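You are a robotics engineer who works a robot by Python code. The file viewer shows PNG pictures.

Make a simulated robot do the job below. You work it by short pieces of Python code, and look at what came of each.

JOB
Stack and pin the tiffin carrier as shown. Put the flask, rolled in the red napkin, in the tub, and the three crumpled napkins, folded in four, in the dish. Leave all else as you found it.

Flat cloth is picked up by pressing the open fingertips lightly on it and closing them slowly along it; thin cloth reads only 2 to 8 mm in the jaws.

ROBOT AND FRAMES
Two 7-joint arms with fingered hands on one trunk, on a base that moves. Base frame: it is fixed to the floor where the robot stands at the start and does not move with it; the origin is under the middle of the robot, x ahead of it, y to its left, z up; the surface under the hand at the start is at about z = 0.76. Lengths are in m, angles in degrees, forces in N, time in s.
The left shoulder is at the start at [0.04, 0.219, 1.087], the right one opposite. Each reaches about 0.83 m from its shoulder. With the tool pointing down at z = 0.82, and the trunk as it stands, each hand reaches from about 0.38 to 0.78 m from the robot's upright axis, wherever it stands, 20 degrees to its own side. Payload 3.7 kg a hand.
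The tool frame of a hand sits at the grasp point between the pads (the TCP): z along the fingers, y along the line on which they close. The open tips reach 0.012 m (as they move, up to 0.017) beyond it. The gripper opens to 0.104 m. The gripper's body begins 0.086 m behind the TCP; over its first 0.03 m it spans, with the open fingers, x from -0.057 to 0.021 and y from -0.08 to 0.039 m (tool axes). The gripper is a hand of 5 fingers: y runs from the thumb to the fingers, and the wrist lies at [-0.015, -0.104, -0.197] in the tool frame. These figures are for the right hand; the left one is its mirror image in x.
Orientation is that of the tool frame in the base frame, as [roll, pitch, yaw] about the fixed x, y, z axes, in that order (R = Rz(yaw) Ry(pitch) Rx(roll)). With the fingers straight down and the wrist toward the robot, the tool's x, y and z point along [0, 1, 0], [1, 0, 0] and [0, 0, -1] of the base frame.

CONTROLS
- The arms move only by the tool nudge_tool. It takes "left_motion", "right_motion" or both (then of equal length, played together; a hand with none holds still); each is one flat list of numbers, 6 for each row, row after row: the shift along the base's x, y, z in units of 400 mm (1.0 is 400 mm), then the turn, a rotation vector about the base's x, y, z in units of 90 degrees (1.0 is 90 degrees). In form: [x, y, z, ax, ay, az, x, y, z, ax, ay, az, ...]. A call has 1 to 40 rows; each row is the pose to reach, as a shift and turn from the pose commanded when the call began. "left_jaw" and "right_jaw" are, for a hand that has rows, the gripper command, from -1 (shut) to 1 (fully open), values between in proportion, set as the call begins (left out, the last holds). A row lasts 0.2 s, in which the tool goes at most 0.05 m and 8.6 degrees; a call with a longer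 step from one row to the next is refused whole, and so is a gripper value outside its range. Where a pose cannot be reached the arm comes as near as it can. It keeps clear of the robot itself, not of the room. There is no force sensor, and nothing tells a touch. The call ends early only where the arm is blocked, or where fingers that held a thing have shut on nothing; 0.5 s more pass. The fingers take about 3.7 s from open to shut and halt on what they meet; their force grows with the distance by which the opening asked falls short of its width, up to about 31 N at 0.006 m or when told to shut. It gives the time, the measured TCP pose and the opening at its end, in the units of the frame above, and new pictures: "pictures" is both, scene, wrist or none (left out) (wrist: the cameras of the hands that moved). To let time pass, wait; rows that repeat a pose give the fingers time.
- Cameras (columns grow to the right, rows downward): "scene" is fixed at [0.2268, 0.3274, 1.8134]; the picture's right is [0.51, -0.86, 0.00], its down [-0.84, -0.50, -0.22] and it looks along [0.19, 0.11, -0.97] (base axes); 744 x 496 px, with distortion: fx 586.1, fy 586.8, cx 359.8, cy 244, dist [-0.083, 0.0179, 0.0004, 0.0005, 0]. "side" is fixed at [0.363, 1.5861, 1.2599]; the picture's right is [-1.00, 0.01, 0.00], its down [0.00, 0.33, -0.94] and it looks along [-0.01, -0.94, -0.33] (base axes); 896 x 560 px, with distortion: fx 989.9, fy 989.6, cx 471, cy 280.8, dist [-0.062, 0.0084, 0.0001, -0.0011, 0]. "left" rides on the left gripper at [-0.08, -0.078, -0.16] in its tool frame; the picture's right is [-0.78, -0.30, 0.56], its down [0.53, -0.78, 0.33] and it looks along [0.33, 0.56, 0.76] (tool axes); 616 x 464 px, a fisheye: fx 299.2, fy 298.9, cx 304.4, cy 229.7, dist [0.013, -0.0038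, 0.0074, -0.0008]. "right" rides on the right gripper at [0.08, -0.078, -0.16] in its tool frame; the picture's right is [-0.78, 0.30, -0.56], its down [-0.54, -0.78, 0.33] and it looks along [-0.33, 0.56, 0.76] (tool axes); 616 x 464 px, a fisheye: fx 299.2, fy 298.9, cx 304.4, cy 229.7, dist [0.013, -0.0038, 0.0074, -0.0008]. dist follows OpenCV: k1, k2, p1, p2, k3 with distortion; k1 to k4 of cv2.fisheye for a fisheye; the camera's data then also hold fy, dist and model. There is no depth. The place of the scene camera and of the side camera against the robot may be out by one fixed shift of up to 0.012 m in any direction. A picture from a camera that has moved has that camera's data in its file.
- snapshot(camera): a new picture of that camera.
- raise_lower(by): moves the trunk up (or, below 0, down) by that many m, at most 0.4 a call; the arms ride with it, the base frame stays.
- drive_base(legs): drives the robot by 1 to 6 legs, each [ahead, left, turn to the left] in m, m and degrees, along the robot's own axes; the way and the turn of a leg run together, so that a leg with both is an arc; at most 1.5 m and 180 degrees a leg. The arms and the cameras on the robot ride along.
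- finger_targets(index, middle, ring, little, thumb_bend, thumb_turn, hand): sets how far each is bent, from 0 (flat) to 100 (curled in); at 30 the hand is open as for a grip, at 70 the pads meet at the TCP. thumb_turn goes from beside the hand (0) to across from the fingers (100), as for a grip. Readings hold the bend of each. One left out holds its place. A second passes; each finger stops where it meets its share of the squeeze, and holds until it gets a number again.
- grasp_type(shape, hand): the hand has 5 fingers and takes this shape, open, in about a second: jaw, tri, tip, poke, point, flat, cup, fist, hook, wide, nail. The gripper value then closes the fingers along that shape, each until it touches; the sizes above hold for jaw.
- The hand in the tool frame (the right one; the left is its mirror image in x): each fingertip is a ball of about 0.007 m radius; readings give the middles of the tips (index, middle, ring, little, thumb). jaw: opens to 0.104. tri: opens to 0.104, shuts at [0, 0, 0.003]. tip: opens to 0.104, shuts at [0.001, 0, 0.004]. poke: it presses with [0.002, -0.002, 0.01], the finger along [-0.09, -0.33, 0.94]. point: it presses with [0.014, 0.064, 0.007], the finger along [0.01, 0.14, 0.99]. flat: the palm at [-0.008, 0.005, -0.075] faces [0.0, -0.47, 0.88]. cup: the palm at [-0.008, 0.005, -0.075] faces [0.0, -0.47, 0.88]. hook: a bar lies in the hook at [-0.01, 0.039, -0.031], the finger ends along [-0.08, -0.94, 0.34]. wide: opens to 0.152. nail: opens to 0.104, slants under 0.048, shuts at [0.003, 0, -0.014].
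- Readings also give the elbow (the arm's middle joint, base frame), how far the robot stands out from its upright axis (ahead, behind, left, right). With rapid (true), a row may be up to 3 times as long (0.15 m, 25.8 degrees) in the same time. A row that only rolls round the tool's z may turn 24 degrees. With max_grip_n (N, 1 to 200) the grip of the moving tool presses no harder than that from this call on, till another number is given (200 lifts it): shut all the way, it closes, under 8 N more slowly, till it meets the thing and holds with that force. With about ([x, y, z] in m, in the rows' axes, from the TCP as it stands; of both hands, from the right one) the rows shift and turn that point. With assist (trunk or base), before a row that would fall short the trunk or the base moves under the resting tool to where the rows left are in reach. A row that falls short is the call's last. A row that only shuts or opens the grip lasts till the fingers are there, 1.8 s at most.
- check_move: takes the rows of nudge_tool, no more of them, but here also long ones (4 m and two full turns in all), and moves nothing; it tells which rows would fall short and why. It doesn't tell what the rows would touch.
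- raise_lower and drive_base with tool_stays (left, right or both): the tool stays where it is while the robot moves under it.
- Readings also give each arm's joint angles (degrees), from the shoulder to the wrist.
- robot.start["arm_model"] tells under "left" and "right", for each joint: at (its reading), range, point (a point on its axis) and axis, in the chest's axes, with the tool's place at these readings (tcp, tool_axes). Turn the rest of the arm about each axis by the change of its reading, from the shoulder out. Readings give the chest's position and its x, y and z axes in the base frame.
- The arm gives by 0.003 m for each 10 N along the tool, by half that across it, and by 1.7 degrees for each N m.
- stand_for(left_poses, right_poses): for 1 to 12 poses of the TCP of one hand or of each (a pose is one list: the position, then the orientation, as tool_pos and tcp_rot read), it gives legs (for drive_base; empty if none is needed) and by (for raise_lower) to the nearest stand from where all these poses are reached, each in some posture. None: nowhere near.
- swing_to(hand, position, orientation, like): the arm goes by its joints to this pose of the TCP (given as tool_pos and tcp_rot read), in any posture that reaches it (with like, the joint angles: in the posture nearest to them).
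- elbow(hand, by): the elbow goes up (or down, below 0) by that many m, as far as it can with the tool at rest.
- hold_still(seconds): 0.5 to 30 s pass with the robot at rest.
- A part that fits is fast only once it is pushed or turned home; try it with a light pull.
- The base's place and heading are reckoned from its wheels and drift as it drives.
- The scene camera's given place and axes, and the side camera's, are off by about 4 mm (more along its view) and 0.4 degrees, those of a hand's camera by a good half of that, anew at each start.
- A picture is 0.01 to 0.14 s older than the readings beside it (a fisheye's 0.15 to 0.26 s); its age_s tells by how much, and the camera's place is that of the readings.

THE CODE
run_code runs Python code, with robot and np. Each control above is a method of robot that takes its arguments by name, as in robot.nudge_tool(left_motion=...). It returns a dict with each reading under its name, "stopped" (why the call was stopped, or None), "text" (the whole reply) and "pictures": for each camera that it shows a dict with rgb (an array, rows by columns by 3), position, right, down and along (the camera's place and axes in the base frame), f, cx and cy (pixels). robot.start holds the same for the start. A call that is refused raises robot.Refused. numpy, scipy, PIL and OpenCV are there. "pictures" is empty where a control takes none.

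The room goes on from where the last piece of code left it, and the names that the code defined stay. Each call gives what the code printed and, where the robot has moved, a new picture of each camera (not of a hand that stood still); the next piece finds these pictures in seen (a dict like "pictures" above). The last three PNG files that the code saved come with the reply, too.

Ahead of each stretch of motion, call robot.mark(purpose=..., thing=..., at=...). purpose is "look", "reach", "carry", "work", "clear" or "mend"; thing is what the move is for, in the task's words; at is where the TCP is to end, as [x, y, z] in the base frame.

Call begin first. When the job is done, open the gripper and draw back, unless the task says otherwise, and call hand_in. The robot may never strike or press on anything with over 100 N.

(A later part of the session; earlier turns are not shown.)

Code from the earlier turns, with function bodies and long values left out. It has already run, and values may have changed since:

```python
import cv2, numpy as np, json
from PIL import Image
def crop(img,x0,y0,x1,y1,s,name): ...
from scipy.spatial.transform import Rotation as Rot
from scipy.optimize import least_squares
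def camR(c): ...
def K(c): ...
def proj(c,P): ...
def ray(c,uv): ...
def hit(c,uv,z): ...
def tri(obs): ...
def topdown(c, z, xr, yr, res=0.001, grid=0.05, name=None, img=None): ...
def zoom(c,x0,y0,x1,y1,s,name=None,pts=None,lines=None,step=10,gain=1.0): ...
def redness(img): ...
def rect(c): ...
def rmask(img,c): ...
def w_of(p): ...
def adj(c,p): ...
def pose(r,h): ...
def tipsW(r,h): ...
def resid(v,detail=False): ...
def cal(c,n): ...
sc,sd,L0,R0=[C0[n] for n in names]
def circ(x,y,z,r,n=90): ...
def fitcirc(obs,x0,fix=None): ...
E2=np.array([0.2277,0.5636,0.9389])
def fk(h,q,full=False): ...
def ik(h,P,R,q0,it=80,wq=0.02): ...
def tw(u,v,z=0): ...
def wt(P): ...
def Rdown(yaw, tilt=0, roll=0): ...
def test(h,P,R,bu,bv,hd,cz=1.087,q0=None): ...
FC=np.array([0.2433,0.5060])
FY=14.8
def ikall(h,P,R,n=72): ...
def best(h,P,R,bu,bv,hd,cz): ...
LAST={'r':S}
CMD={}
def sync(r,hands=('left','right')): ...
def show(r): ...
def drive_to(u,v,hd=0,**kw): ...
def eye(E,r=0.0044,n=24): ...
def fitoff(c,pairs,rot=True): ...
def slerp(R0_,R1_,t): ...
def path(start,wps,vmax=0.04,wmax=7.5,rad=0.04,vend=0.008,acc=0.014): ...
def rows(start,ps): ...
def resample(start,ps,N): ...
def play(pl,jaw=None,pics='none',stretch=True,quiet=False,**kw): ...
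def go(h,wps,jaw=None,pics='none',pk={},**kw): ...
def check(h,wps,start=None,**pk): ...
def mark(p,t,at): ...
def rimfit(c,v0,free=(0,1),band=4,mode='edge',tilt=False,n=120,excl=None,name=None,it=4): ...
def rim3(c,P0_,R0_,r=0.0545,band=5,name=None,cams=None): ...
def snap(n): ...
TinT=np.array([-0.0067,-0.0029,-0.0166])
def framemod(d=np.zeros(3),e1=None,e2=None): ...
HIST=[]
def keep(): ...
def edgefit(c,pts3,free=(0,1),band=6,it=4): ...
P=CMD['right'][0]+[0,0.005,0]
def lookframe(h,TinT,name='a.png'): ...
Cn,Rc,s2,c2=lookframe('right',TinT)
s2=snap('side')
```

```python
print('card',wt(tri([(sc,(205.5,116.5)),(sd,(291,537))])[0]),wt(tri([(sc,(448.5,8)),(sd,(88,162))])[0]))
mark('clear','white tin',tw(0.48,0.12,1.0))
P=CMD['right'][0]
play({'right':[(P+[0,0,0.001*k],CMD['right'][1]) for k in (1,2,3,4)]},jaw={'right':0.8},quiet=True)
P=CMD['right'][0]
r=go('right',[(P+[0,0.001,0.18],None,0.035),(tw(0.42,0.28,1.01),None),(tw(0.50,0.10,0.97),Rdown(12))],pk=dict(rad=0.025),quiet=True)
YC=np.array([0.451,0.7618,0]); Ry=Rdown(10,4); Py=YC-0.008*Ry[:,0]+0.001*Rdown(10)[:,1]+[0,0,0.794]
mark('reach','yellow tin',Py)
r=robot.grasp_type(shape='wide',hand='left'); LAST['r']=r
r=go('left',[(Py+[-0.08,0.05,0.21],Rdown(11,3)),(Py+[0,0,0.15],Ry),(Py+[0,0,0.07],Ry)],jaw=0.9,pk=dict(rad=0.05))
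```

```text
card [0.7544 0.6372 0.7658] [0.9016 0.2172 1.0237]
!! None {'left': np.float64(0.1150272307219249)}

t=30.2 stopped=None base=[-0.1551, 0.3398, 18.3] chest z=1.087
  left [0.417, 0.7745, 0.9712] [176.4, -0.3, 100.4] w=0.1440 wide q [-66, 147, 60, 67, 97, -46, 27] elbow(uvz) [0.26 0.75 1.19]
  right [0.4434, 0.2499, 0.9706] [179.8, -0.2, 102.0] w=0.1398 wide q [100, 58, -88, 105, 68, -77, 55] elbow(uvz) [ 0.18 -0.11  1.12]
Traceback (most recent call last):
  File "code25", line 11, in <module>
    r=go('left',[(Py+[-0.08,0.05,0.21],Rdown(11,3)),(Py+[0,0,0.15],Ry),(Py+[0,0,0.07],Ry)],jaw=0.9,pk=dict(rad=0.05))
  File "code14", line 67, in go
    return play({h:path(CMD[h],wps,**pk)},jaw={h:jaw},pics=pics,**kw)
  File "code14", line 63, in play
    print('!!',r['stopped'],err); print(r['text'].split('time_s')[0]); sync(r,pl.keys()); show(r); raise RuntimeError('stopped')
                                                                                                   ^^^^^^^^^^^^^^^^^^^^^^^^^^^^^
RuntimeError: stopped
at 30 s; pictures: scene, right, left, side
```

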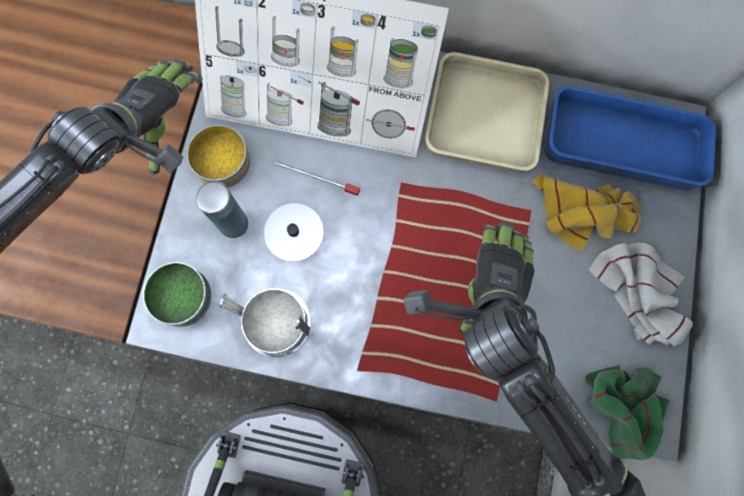

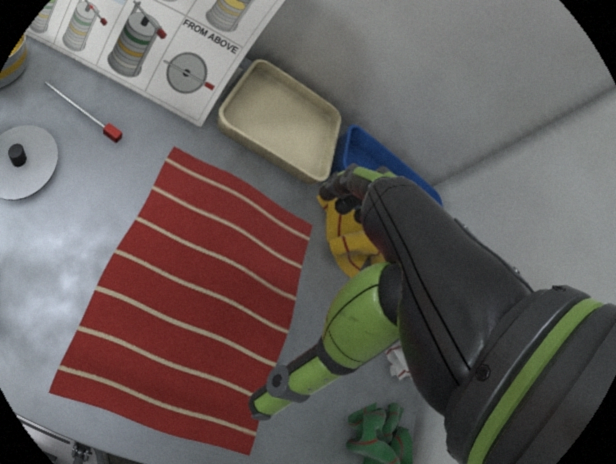

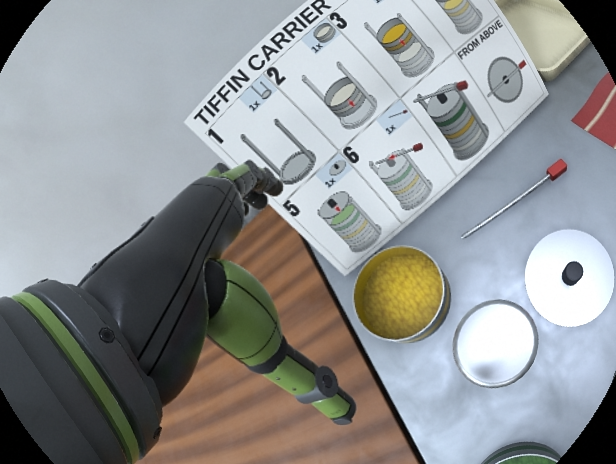

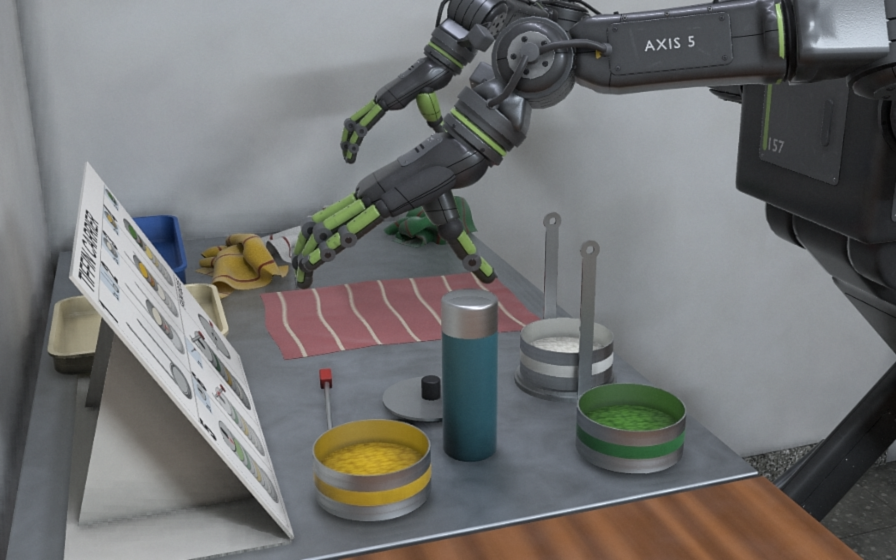

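```python
keep()
Lc=cal(seen['left'],'left'); print(rimfit(Lc,(0.451,0.7618,0.811,0.0545),mode='ridge',band=6))
r=check('left',[(Py+[0,0,0.07],Ry)]); print(r['text'])
for (u,v,z) in [(0.36,0.80,0.9),(0.33,0.80,0.86),(0.36,0.72,0.9),(0.42,0.85,0.86),(0.3,0.75,0.86)]:
    print(u,v,z); r=check('left',[(tw(u,v,z),Rdown(15)),(Py+[-0.04,0.06,0.12],Ry),(Py+[0,0,0.07],Ry)],rad=0.03)
```

```text
rim [0.4431 0.7634 0.811  0.0545] n 116 inl 97
[0.4431 0.7634 0.811  0.0545]
left 5 rows: left hand would fall short: row 1, 2, 3, 4, 5 (row 1: joint 1, 2 at its end (1 is at the shoulder); short by 0.009 m and 0.0 degrees; another posture of the arm reaches the last pose; with assist the robot looks for a place from which the rows are in reach)
left fingertips at the last pose, as now bent (base frame): [[0.53, 0.762, 0.882], [0.527, 0.779, 0.881], [0.525, 0.796, 0.885], [0.515, 0.811, 0.905], [0.373, 0.74, 0.87]]
left hand would fall short: row 1, 2, 3, 4, 5 (row 1: joint 1, 2 at its end (1 is at the shoulder); short by 0.009 m and 0.0 degrees; another posture of the arm reaches the last pose; with assist the robot looks for a place from which the rows are in reach)
left fingertips at the last pose, as now bent (base frame): [[0.53, 0.762, 0.882], [0.527, 0.779, 0.881], [0.525, 0.796, 0.885], [0.515, 0.811, 0.905], [0.373, 0.74, 0.87]]
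0.36 0.8 0.9
left 21 rows: left hand would fall short: row 18, 19, 20, 21 (row 18: joint 1, 2 at its end (1 is at the shoulder); short by 0.005 m and 0.0 degrees; another posture of the arm reaches the last pose; with assist the robot looks for a place from which the rows are in reach)
left fingertips at the last pose, as now bent (base frame): [[0.53, 0.762, 0.882], [0.527, 0.779, 0.881], [0.525, 0.796, 0.885], [0.515, 0.811, 0.905], [0.373, 0.74, 0.87]]
0.33 0.8 0.86
left 23 rows: left hand would fall short: row 20, 21, 22, 23 (row 20: joint 1, 2 at its end (1 is at the shoulder); short by 0.007 m and 0.0 degrees; another posture of the arm reaches the last pose; with assist the robot looks for a place from which the rows are in reach)
left fingertips at the last pose, as now bent (base frame): [[0.53, 0.762, 0.882], [0.527, 0.779, 0.881], [0.525, 0.796, 0.885], [0.515, 0.811, 0.905], [0.373, 0.74, 0.87]]
0.36 0.72 0.9
left 20 rows: left hand would fall short: row 17, 18, 19, 20 (row 17: joint 1, 2 at its end (1 is at the shoulder); short by 0.008 m and 0.0 degrees; another posture of the arm reaches the last pose; with assist the robot looks for a place from which the rows are in reach)
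left fingertips at the last pose, as now bent (base frame): [[0.53, 0.762, 0.882], [0.527, 0.779, 0.881], [0.525, 0.796, 0.885], [0.515, 0.811, 0.905], [0.373, 0.74, 0.87]]
0.42 0.85 0.86
left 21 rows: left hand would fall short: row 18, 19, 20, 21 (row 18: joint 1, 2 at its end (1 is at the shoulder); short by 0.008 m and 0.0 degrees; another posture of the arm reaches the last pose; with assist the robot looks for a place from which the rows are in reach)
left fingertips at the last pose, as now bent (base frame): [[0.53, 0.762, 0.882], [0.527, 0.779, 0.881], [0.525, 0.796, 0.885], [0.515, 0.811, 0.905], [0.373, 0.74, 0.87]]
0.3 0.75 0.86
left 23 rows: left hand would fall short: row 20, 21, 22, 23 (row 20: joint 1, 2 at its end (1 is at the shoulder); short by 0.005 m and 0.0 degrees; another posture of the arm reaches the last pose; with assist the robot looks for a place from which the rows are in reach)
left fingertips at the last pose, as now bent (base frame): [[0.53, 0.762, 0.882], [0.527, 0.779, 0.881], [0.525, 0.796, 0.885], [0.515, 0.811, 0.905], [0.373, 0.74, 0.87]]
at 30 s; pictures: scene, side
```

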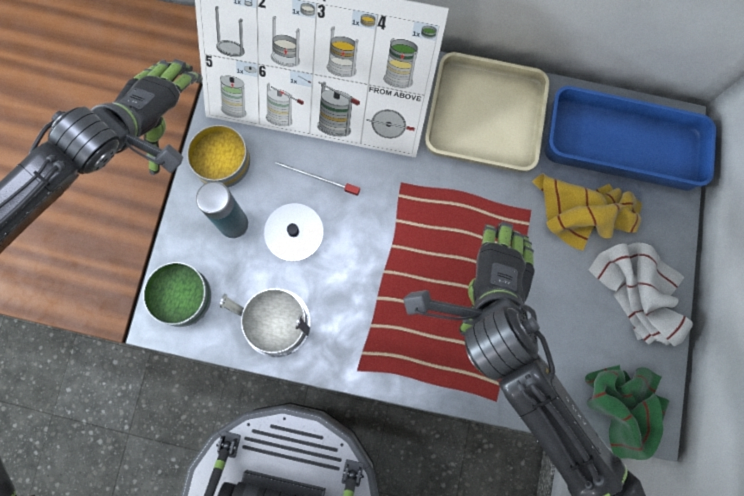

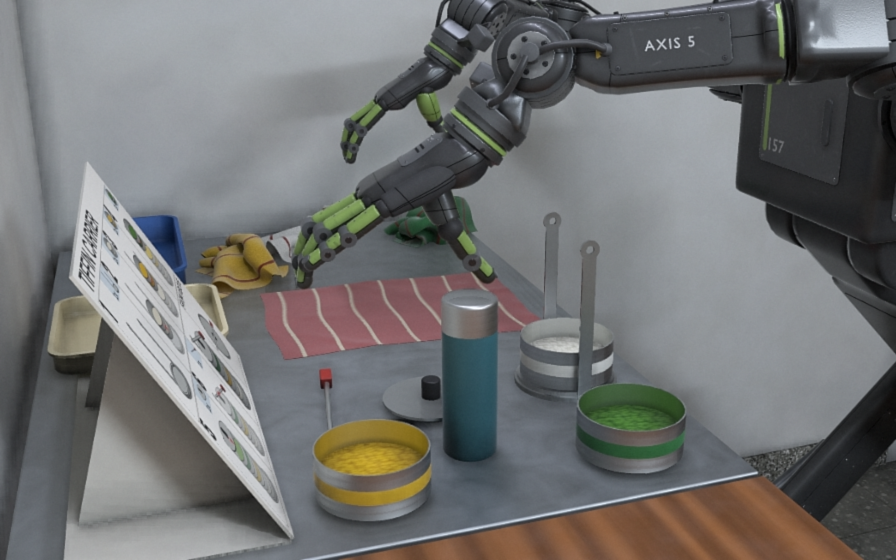

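```python
mark('mend','yellow tin',tw(0.33,0.79,0.98))
r=go('left',[(tw(0.33,0.79,0.98),Rdown(15,2))])
```

```text
t=33.0 stopped=None base=[-0.1551, 0.3398, 18.3] chest z=1.087
  left [0.0625, 0.8543, 0.9805] [177.9, 0.1, 105.0] w=0.1440 wide q [-26, 75, 56, 124, 81, -84, 19] elbow(uvz) [-0.02  0.9   1.02]
  right [0.4425, 0.2504, 0.9712] [179.7, -0.2, 102.0] w=0.1398 wide q [100, 58, -88, 105, 68, -76, 55] elbow(uvz) [ 0.18 -0.11  1.12]
at 33 s; pictures: scene, left, side
```

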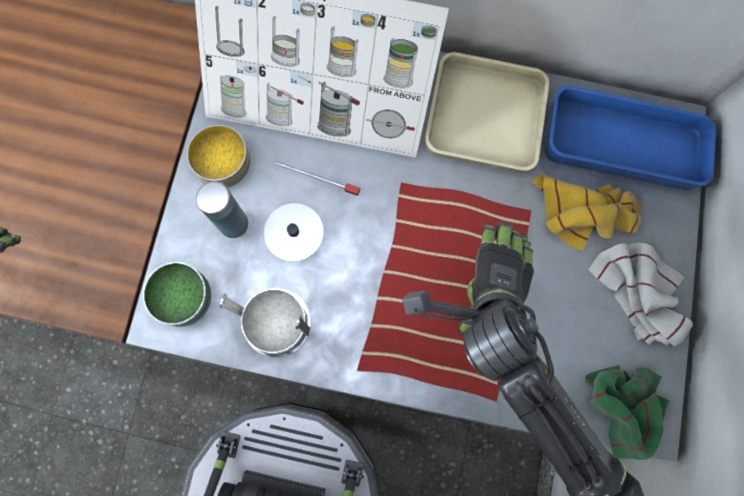

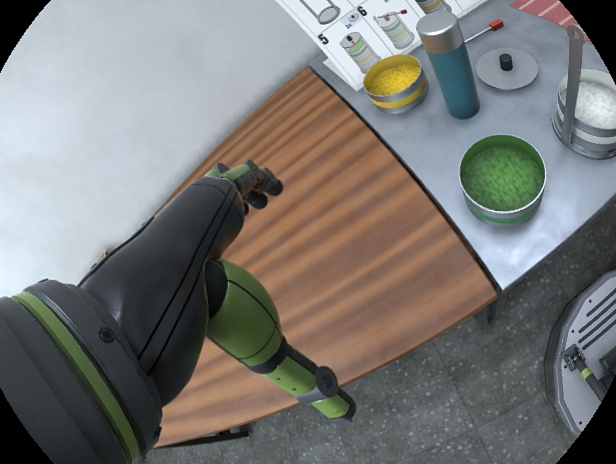

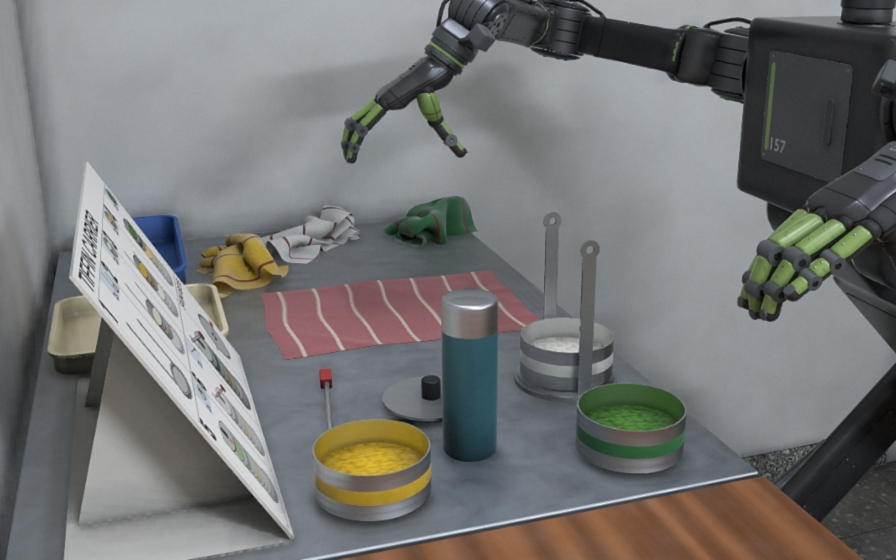

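```python
r=robot.elbow(hand='left',by=-0.16); show(r); sync(r,['left'])
r=check('left',[(Py+[-0.06,0.06,0.17],Rdown(11,3)),(Py+[0,0,0.07],Ry),(Py,Ry),(Py+[0,0,0.21],Ry),((*FC,1.0),Rdown(FY,4)),((*FC,0.84),Rdown(FY,4))],rad=0.03)
```

```text
t=34.8 stopped=None base=[-0.1551, 0.3398, 18.3] chest z=1.087
  left [0.0623, 0.8541, 0.981] [178.1, 0.3, 105.0] w=0.1440 wide q [21, 52, 31, 124, 65, -115, 10] elbow(uvz) [0.08 0.85 0.92]
  right [0.4427, 0.2504, 0.9711] [179.7, -0.2, 102.0] w=0.1398 wide q [100, 58, -88, 105, 68, -76, 55] elbow(uvz) [ 0.18 -0.11  1.12]
left 33 rows: every row is in reach
left fingertips at the last pose, as now bent (base frame): [[0.32, 0.52, 0.857], [0.316, 0.536, 0.856], [0.312, 0.553, 0.86], [0.302, 0.568, 0.881], [0.166, 0.485, 0.845]]
at 35 s; pictures: scene, side
```

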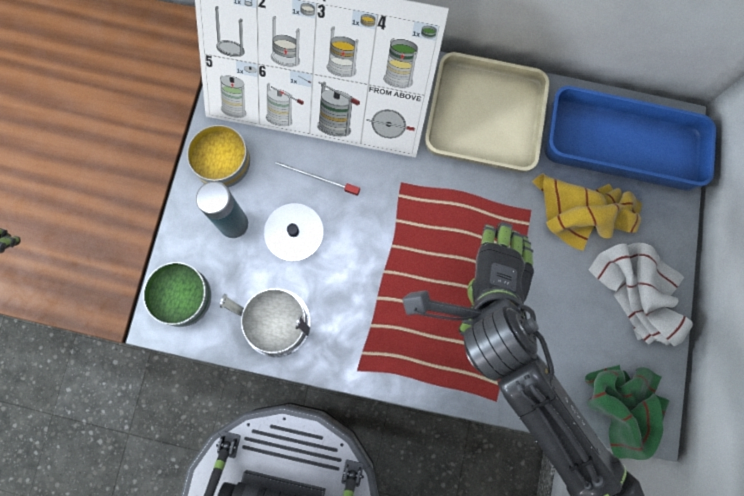

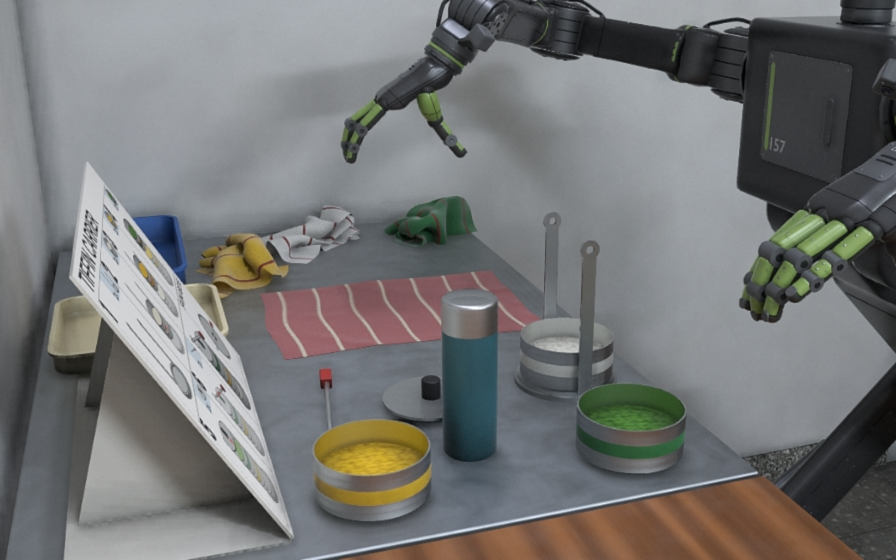

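```python
_play=play
def play(pl,jaw=None,pics='none',stretch=True,quiet=False,chk=True,**kw):
    if chk:
        N=min(40,max(len(p) for p in pl.values()))
        a={h+'_motion':rows(CMD[h],resample(CMD[h],p,N)) for h,p in pl.items()}
        c=robot.check_move(**a)
        if 'every row is in reach' not in c['text'] or 'fall short' in c['text']:
            print('CHECK:',c['text'][:700]); raise RuntimeError('not in reach; nothing moved')
    return _play(pl,jaw=jaw,pics=pics,stretch=stretch,quiet=quiet,**kw)
Ry=Rdown(10,2); Py=YC+[-0.006,0.001,0]-0.008*Ry[:,0]+0.001*Rdown(10)[:,1]+[0,0,0.795]
mark('reach','yellow tin',Py)
r=go('left',[(Py+[-0.06,0.05,0.17],Rdown(11,2)),(Py+[0,0,0.11],Ry),(Py+[0,0,0.055],Ry)],pk=dict(rad=0.05))
Lc=snap('left'); s2=snap('side'); v=rimfit(Lc,(0.445,0.763,0.811,0.0545),mode='ridge',band=7,name='a.png'); print(rimfit(Lc,v,free=(0,1,2),mode='ridge'))
zoom(s2,280,180,580,530,3,'b.png',gain=1.3,pts=proj(s2,np.vstack([Lc['position'],tipsW(r,'left')])));
```

```text
t=38.1 stopped=None base=[-0.1551, 0.3398, 18.3] chest z=1.087
  left [0.4482, 0.7552, 0.8496] [177.8, -0.1, 100.2] w=0.1440 wide q [62, 18, -33, 58, 33, -71, 9] elbow(uvz) [0.28 0.68 0.96]
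  right [0.4434, 0.2492, 0.9708] [179.8, -0.2, 102.0] w=0.1398 wide q [100, 58, -88, 105, 68, -77, 55] elbow(uvz) [ 0.18 -0.11  1.12]
rim [0.4515 0.7576 0.811  0.0545] n 109 inl 69
rim [0.4514 0.7569 0.813  0.0545] n 105 inl 70
[0.4514 0.7569 0.813  0.0545]
at 38 s; pictures: scene, left, side, a.png, b.png
```

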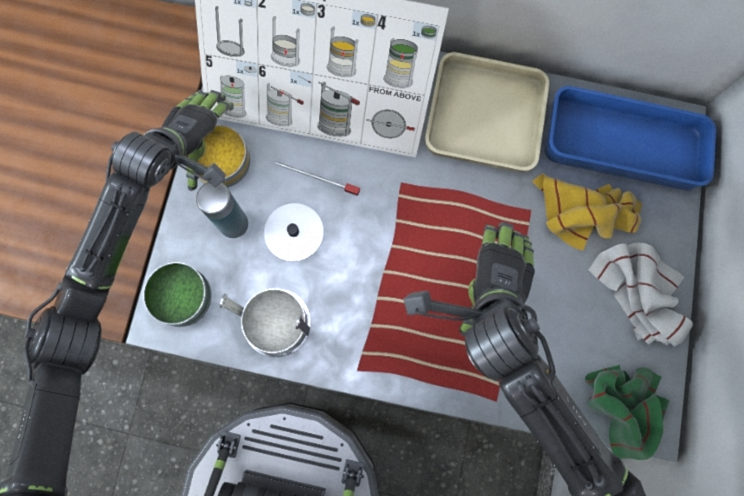

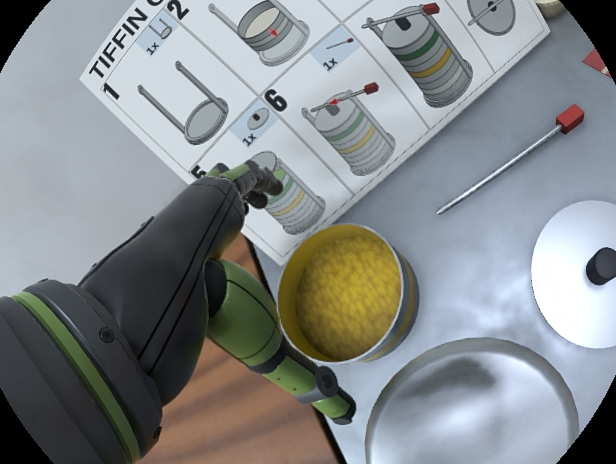

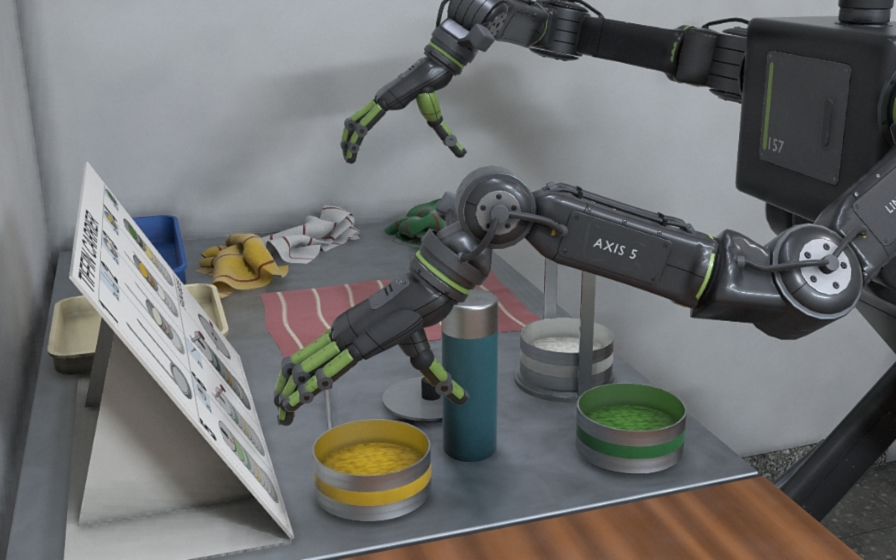

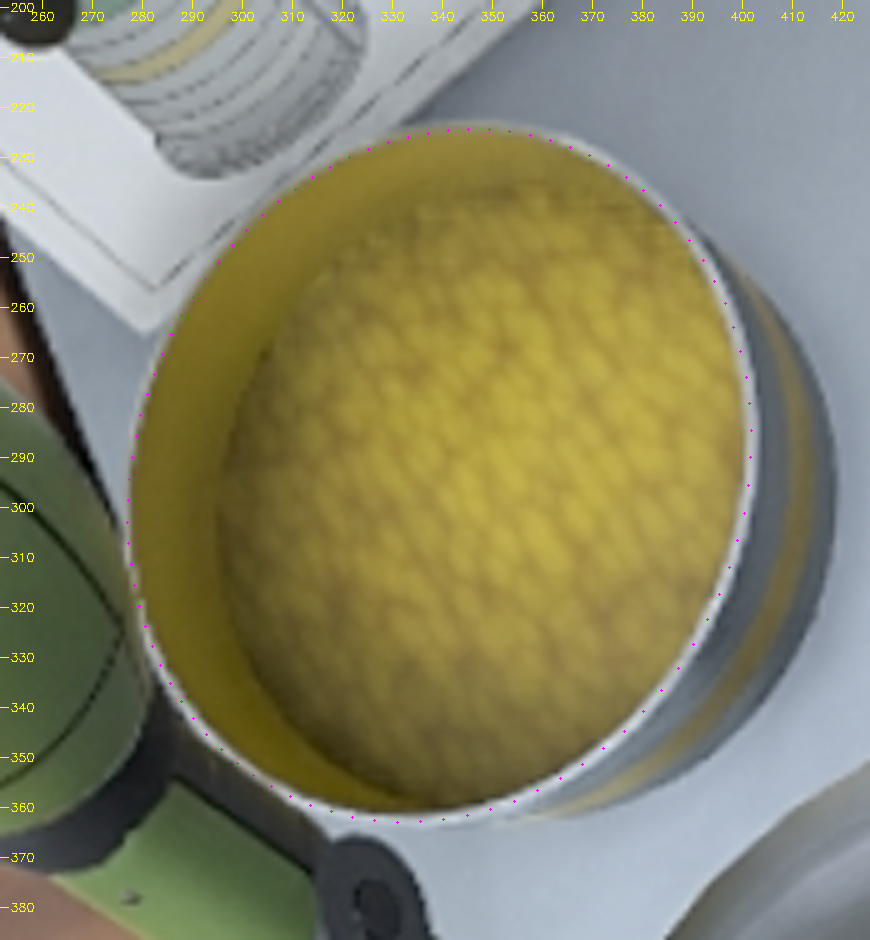

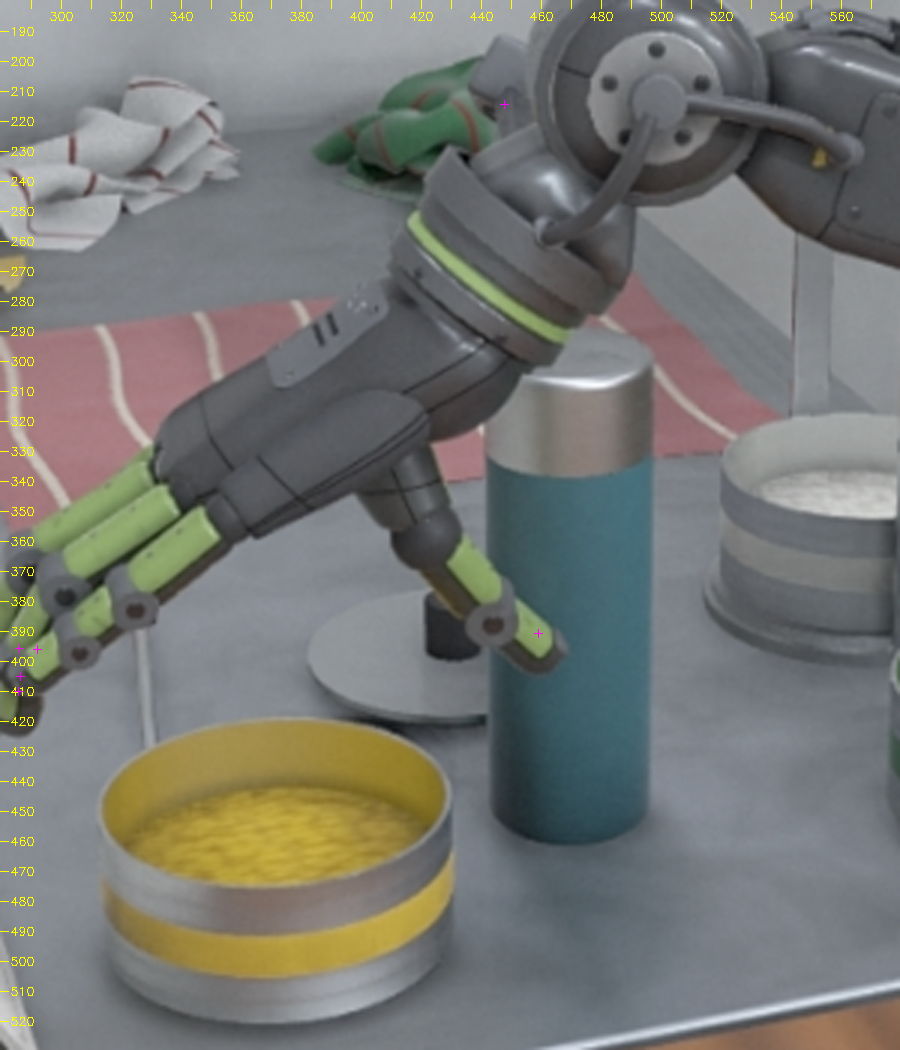

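```python
Py=np.array([0.4515,0.7572,0])-0.008*Ry[:,0]+0.002*Rdown(10)[:,1]+[0,0,0.796]
go('left',[(Py+[0,0,0.03],Ry),(Py,Ry,0.018)],quiet=True)
r=play({'left':[CMD['left']]*5},jaw={'left':0.2},max_grip_n=14)
print(r['left_fingertips'],r['left_bend'])
mark('carry','yellow tin',[*FC,0.845])
r=go('left',[(Py+[-0.002,0.003,0.06],Ry,0.02)])
Lc=snap('left'); s2=snap('side'); p,R=pose(r,'left')
Cn,nn=rim3(Lc,p+R@[0.008,-0.002,-0.017],np.eye(3),name='a.png'); TinL=R.T@(Cn-p); print(TinL)
zoom(s2,270,280,500,480,4,'b.png',gain=1.3,lines=[proj(s2,circ(*Cn,0.0545))]);
```

```text
t=42.1 stopped=None base=[-0.1552, 0.3398, 18.3] chest z=1.087
  left [0.4552, 0.7494, 0.7996] [177.7, 0.1, 100.2] w=0.1079 wide q [60, 15, -34, 52, 32, -63, 8] elbow(uvz) [0.28 0.66 0.95]
  right [0.443, 0.249, 0.9708] [179.7, -0.3, 102.0] w=0.1398 wide q [100, 58, -88, 105, 68, -77, 55] elbow(uvz) [ 0.18 -0.11  1.12]
[[-0.0071, 0.061, 0.0018], [0.0114, 0.0561, 0.0047], [0.0275, 0.053, 0.0], [0.0423, 0.0513, -0.0161], [-0.0005, -0.0643, -0.001]] [28.0, 33.0, 35.0, 37.0, 20.0, 97.0]
t=43.4 stopped=None base=[-0.1551, 0.3398, 18.3] chest z=1.087
  left [0.453, 0.7526, 0.8561] [177.8, 0.0, 100.3] w=0.1075 wide q [64, 17, -32, 57, 33, -71, 9] elbow(uvz) [0.28 0.67 0.97]
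  right [0.4434, 0.2495, 0.9707] [179.8, -0.2, 102.0] w=0.1398 wide q [100, 58, -88, 105, 68, -77, 55] elbow(uvz) [ 0.18 -0.11  1.12]
rim [0.4472 0.7611 0.8728] normal [-0.0368  0.0367  0.9986] tilt 3.0 n 65 inl 55
[ 0.0094 -0.0035 -0.0169]
at 43 s; pictures: scene, left, side, a.png, b.png
```

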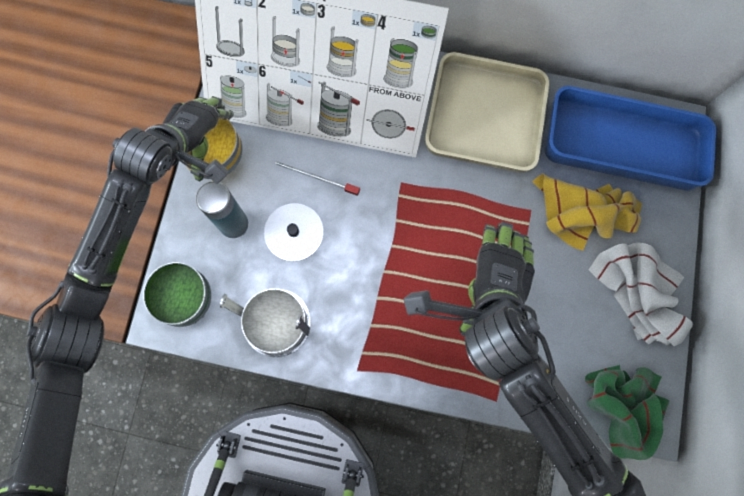

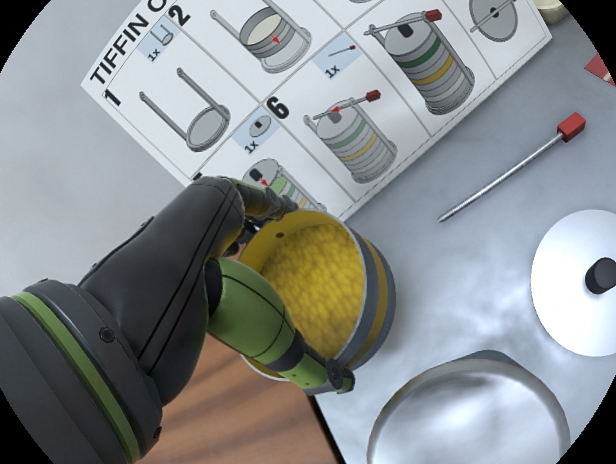

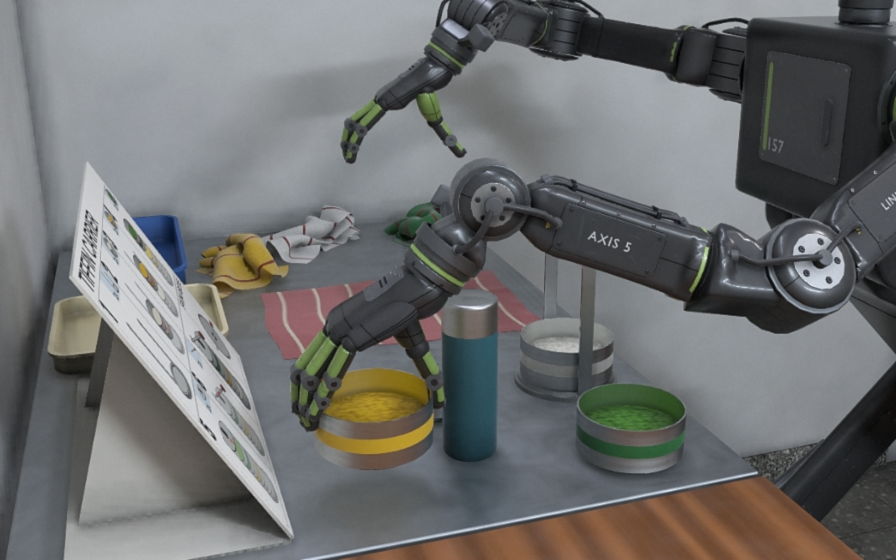

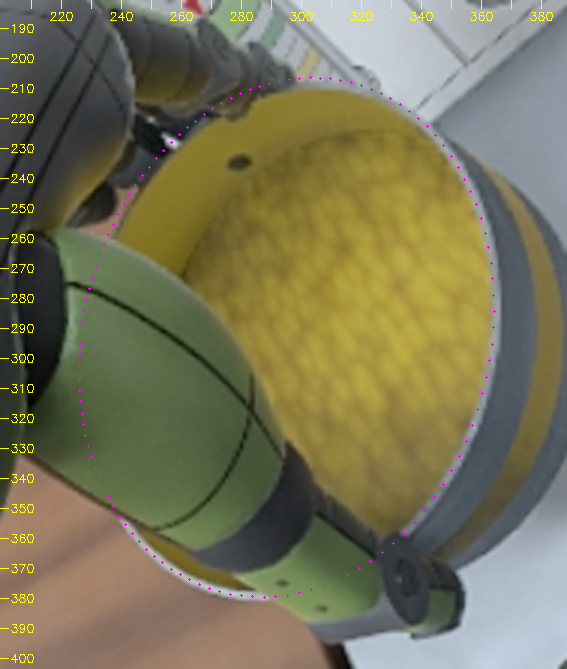

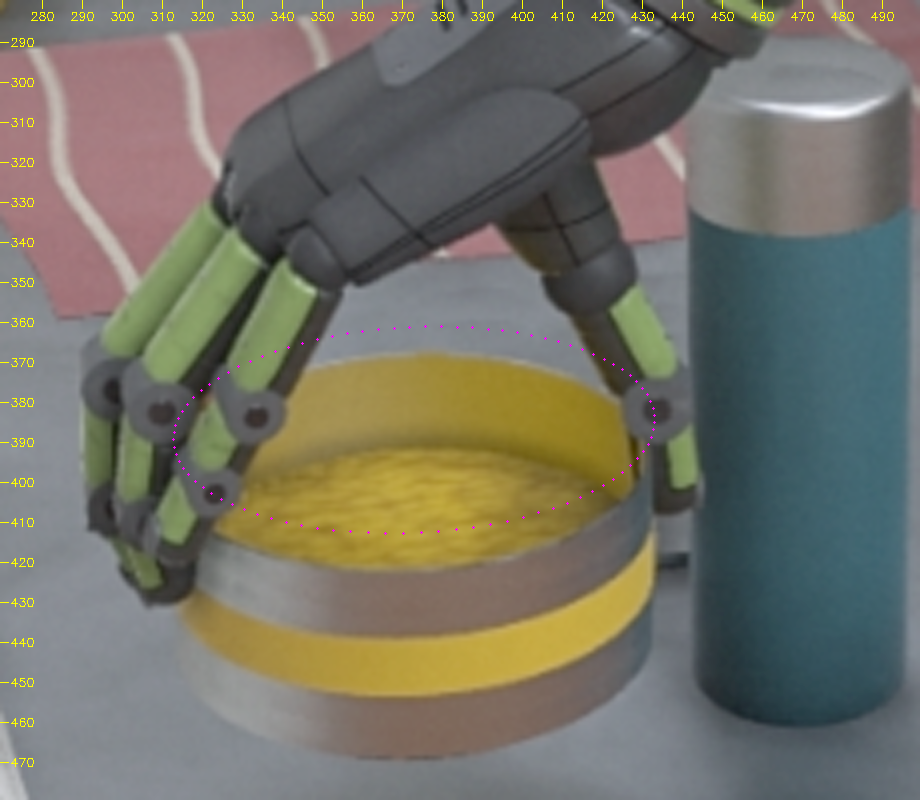

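```python
Rf=Rdown(FY,1); Pf=np.r_[FC,1.022]-Rf@TinL+[0,-0.003,0]
P=CMD['left'][0]
r=go('left',[(P+[-0.012,0.012,0.15],None),(Pf,Rf)],pk=dict(rad=0.06,vmax=0.035))
def rimworld(cams,C0_,r=0.0545,name=None): return rim3(None,C0_,np.eye(3),r=r,cams=cams,band=4,name=name)
def lookframe(h,TinT):
    Rc=snap(h); s2=snap('side'); c2=snap('scene'); p,R=pose(LAST['r'],h)
    Cn,nn=rim3(Rc,p+R@TinT,np.eye(3)); print('in tool',R.T@(Cn-p))
    zoom(Rc,170,170,490,440,3.5,'a.png',gain=1.3,lines=[proj(Rc,m) for m in framemod()+[circ(*Cn,0.0545)]])
    q=proj(s2,Cn); zoom(s2,500,q[1]-40,640,q[1]+110,6,'b.png',gain=1.4,lines=[proj(s2,circ(*Cn,0.0545)),proj(s2,circ(*(Cn-[0,0,0.046]),0.0545))]+[proj(s2,m) for m in framemod()])
    zoom(c2,200,255,330,370,7,'c.png',lines=[proj(c2,m) for m in framemod()+[circ(*Cn,0.0545)]])
    return Cn,Rc,s2,c2
Cn,Lc,s2,c2=lookframe('left',TinL)
print(np.abs(c2['rgb'][180:240,190:250].astype(int)-HIST[1][1]['scene']['rgb'][180:240,190:250]).mean())
```

```text
t=47.1 stopped=None base=[-0.1551, 0.3398, 18.3] chest z=1.086
  left [0.2497, 0.4945, 1.0055] [178.7, -0.3, 105.0] w=0.1087 wide q [87, 19, -63, 117, 57, -113, 78] elbow(uvz) [0.31 0.68 1.08]
  right [0.4434, 0.2491, 0.9705] [179.8, -0.3, 102.0] w=0.1398 wide q [100, 58, -88, 105, 68, -77, 55] elbow(uvz) [ 0.18 -0.11  1.12]
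rim [0.2439 0.5029 1.0209] normal [-0.0151  0.0251  0.9996] tilt 1.7 n 63 inl 52
in tool [ 0.0097 -0.0031 -0.0154]
21.461111111111112
at 47 s; pictures: scene, left, side, a.png, b.png, c.png
```

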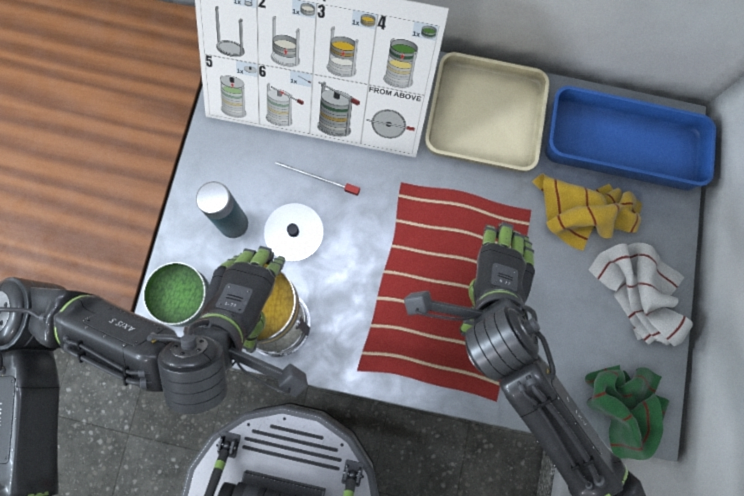

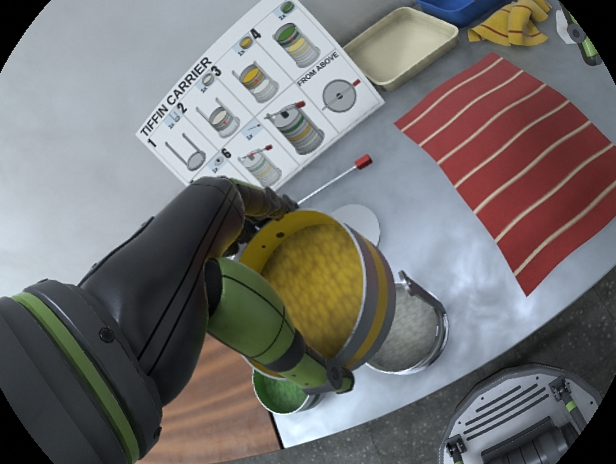

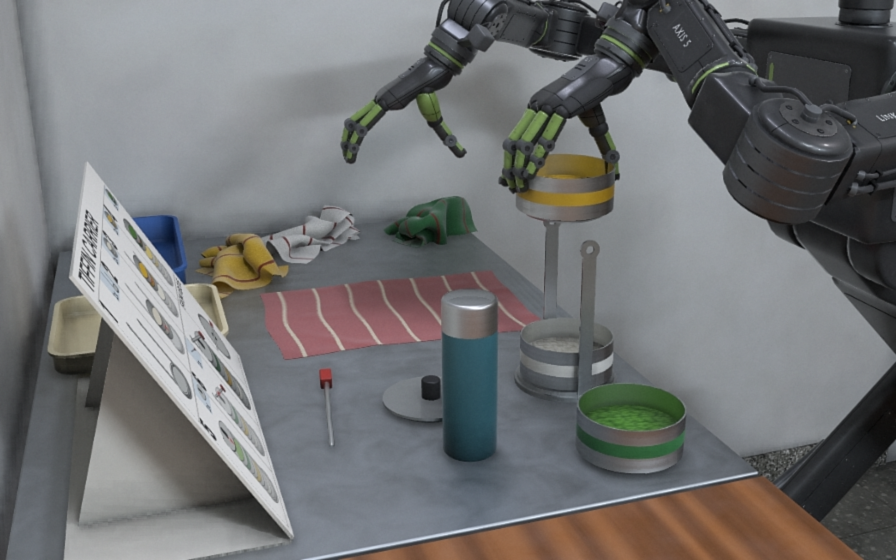

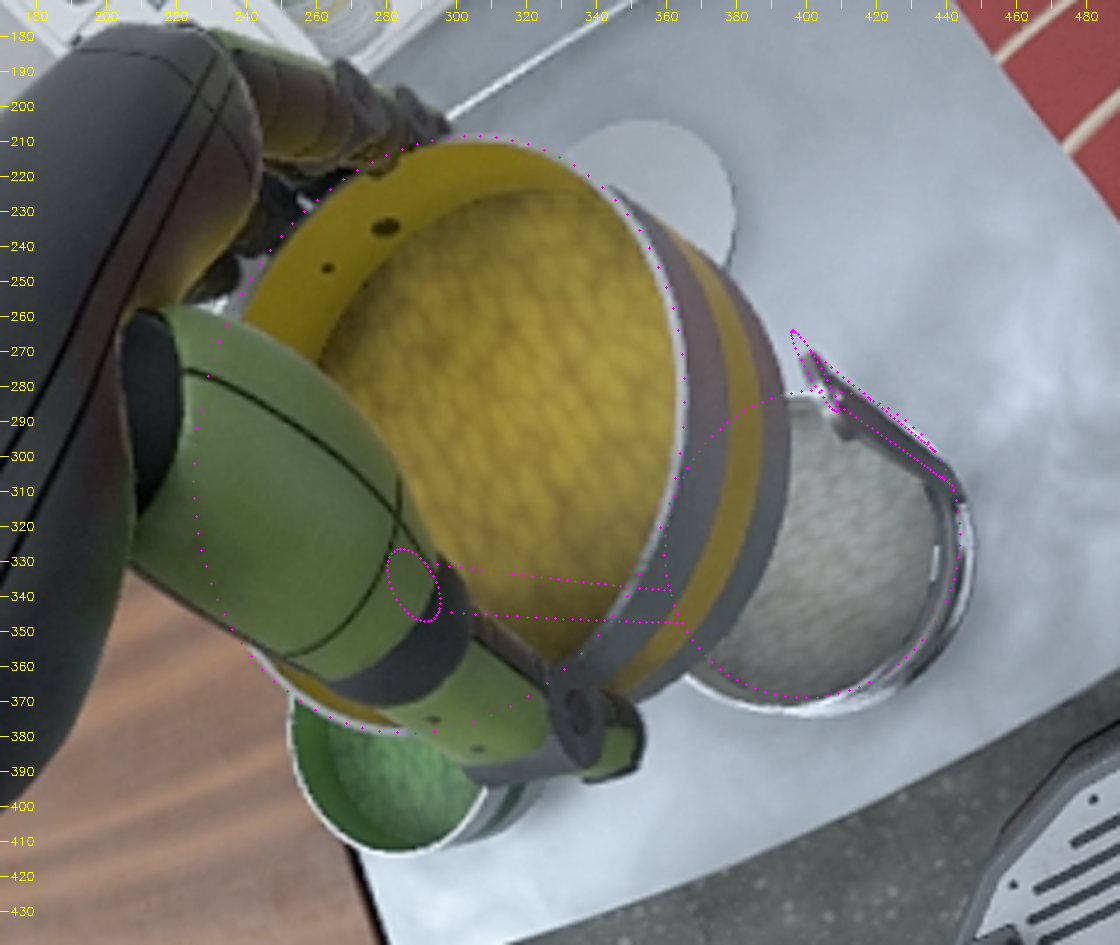

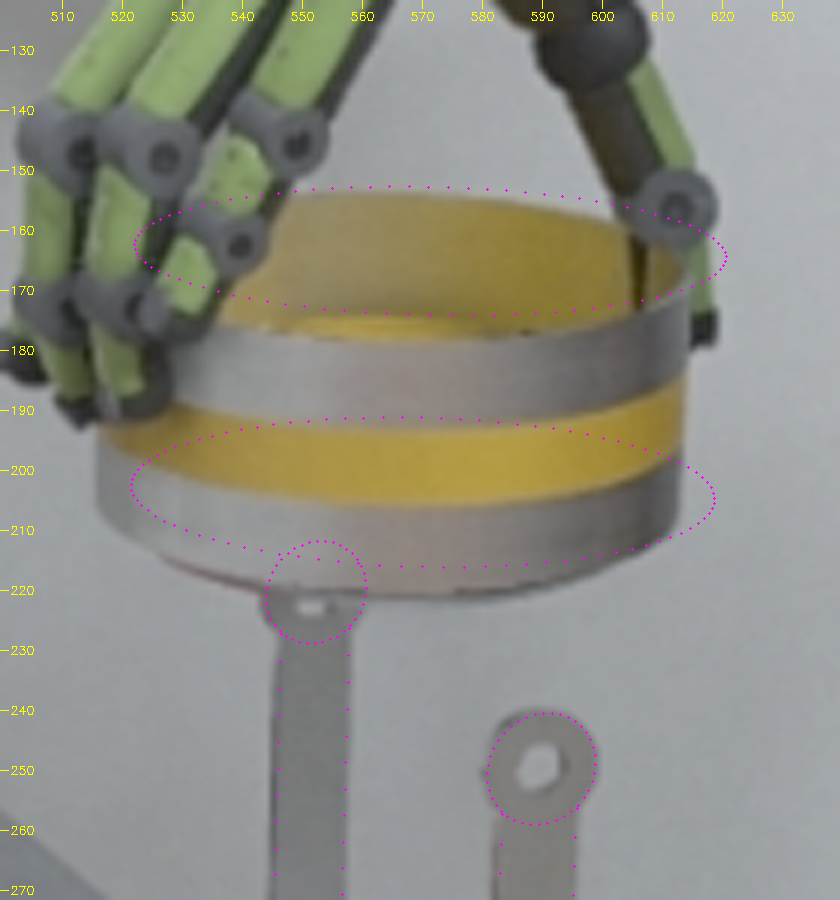

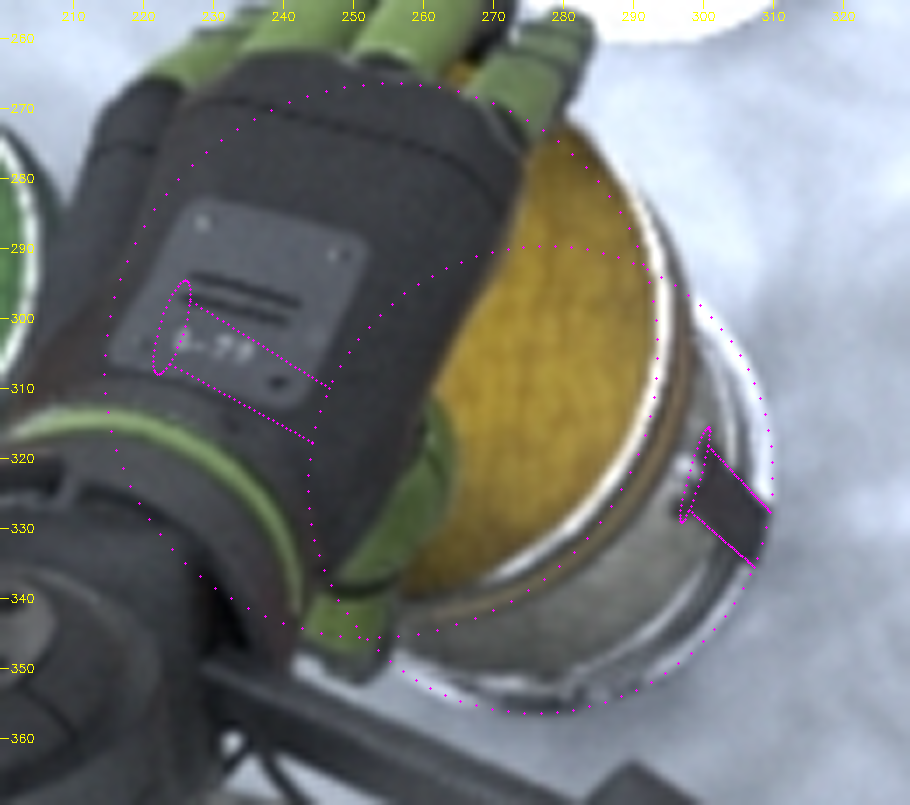

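```python
TinL=np.array([0.0097,-0.0031,-0.0158])
def about(h,Pt,shift,rv):
    p,R=CMD[h]; c=p+R@Pt; R2=Rot.from_rotvec(rv).as_matrix()@R; return c+np.array(shift)-R2@Pt,R2
P,R=about('left',TinL,[-0.0067,0.0014,0],[0.026,0.012,0])
r=go('left',[(P+[0,0,-0.008],R,0.007,0.003),(P+[0,0,-0.035],None,0.009),(P+[0,0,-0.138],None,0.025)])
Cn,Lc,s2,c2=lookframe('left',TinL)
```

```text
t=49.6 stopped=None base=[-0.1551, 0.3398, 18.3] chest z=1.090
  left [0.2425, 0.497, 0.8668] [179.0, -1.5, 104.9] w=0.1087 wide q [84, 25, -89, 122, 46, -95, 91] elbow(uvz) [0.3  0.71 1.06]
  right [0.4433, 0.2491, 0.9706] [179.8, -0.3, 102.0] w=0.1398 wide q [100, 58, -88, 105, 68, -76, 56] elbow(uvz) [ 0.18 -0.11  1.12]
rim [0.237  0.5062 0.8816] normal [-0.0115 -0.0488  0.9987] tilt 2.9 n 62 inl 31
in tool [ 0.0107 -0.0027 -0.0146]
at 50 s; pictures: scene, left, side, a.png, b.png, c.png
```

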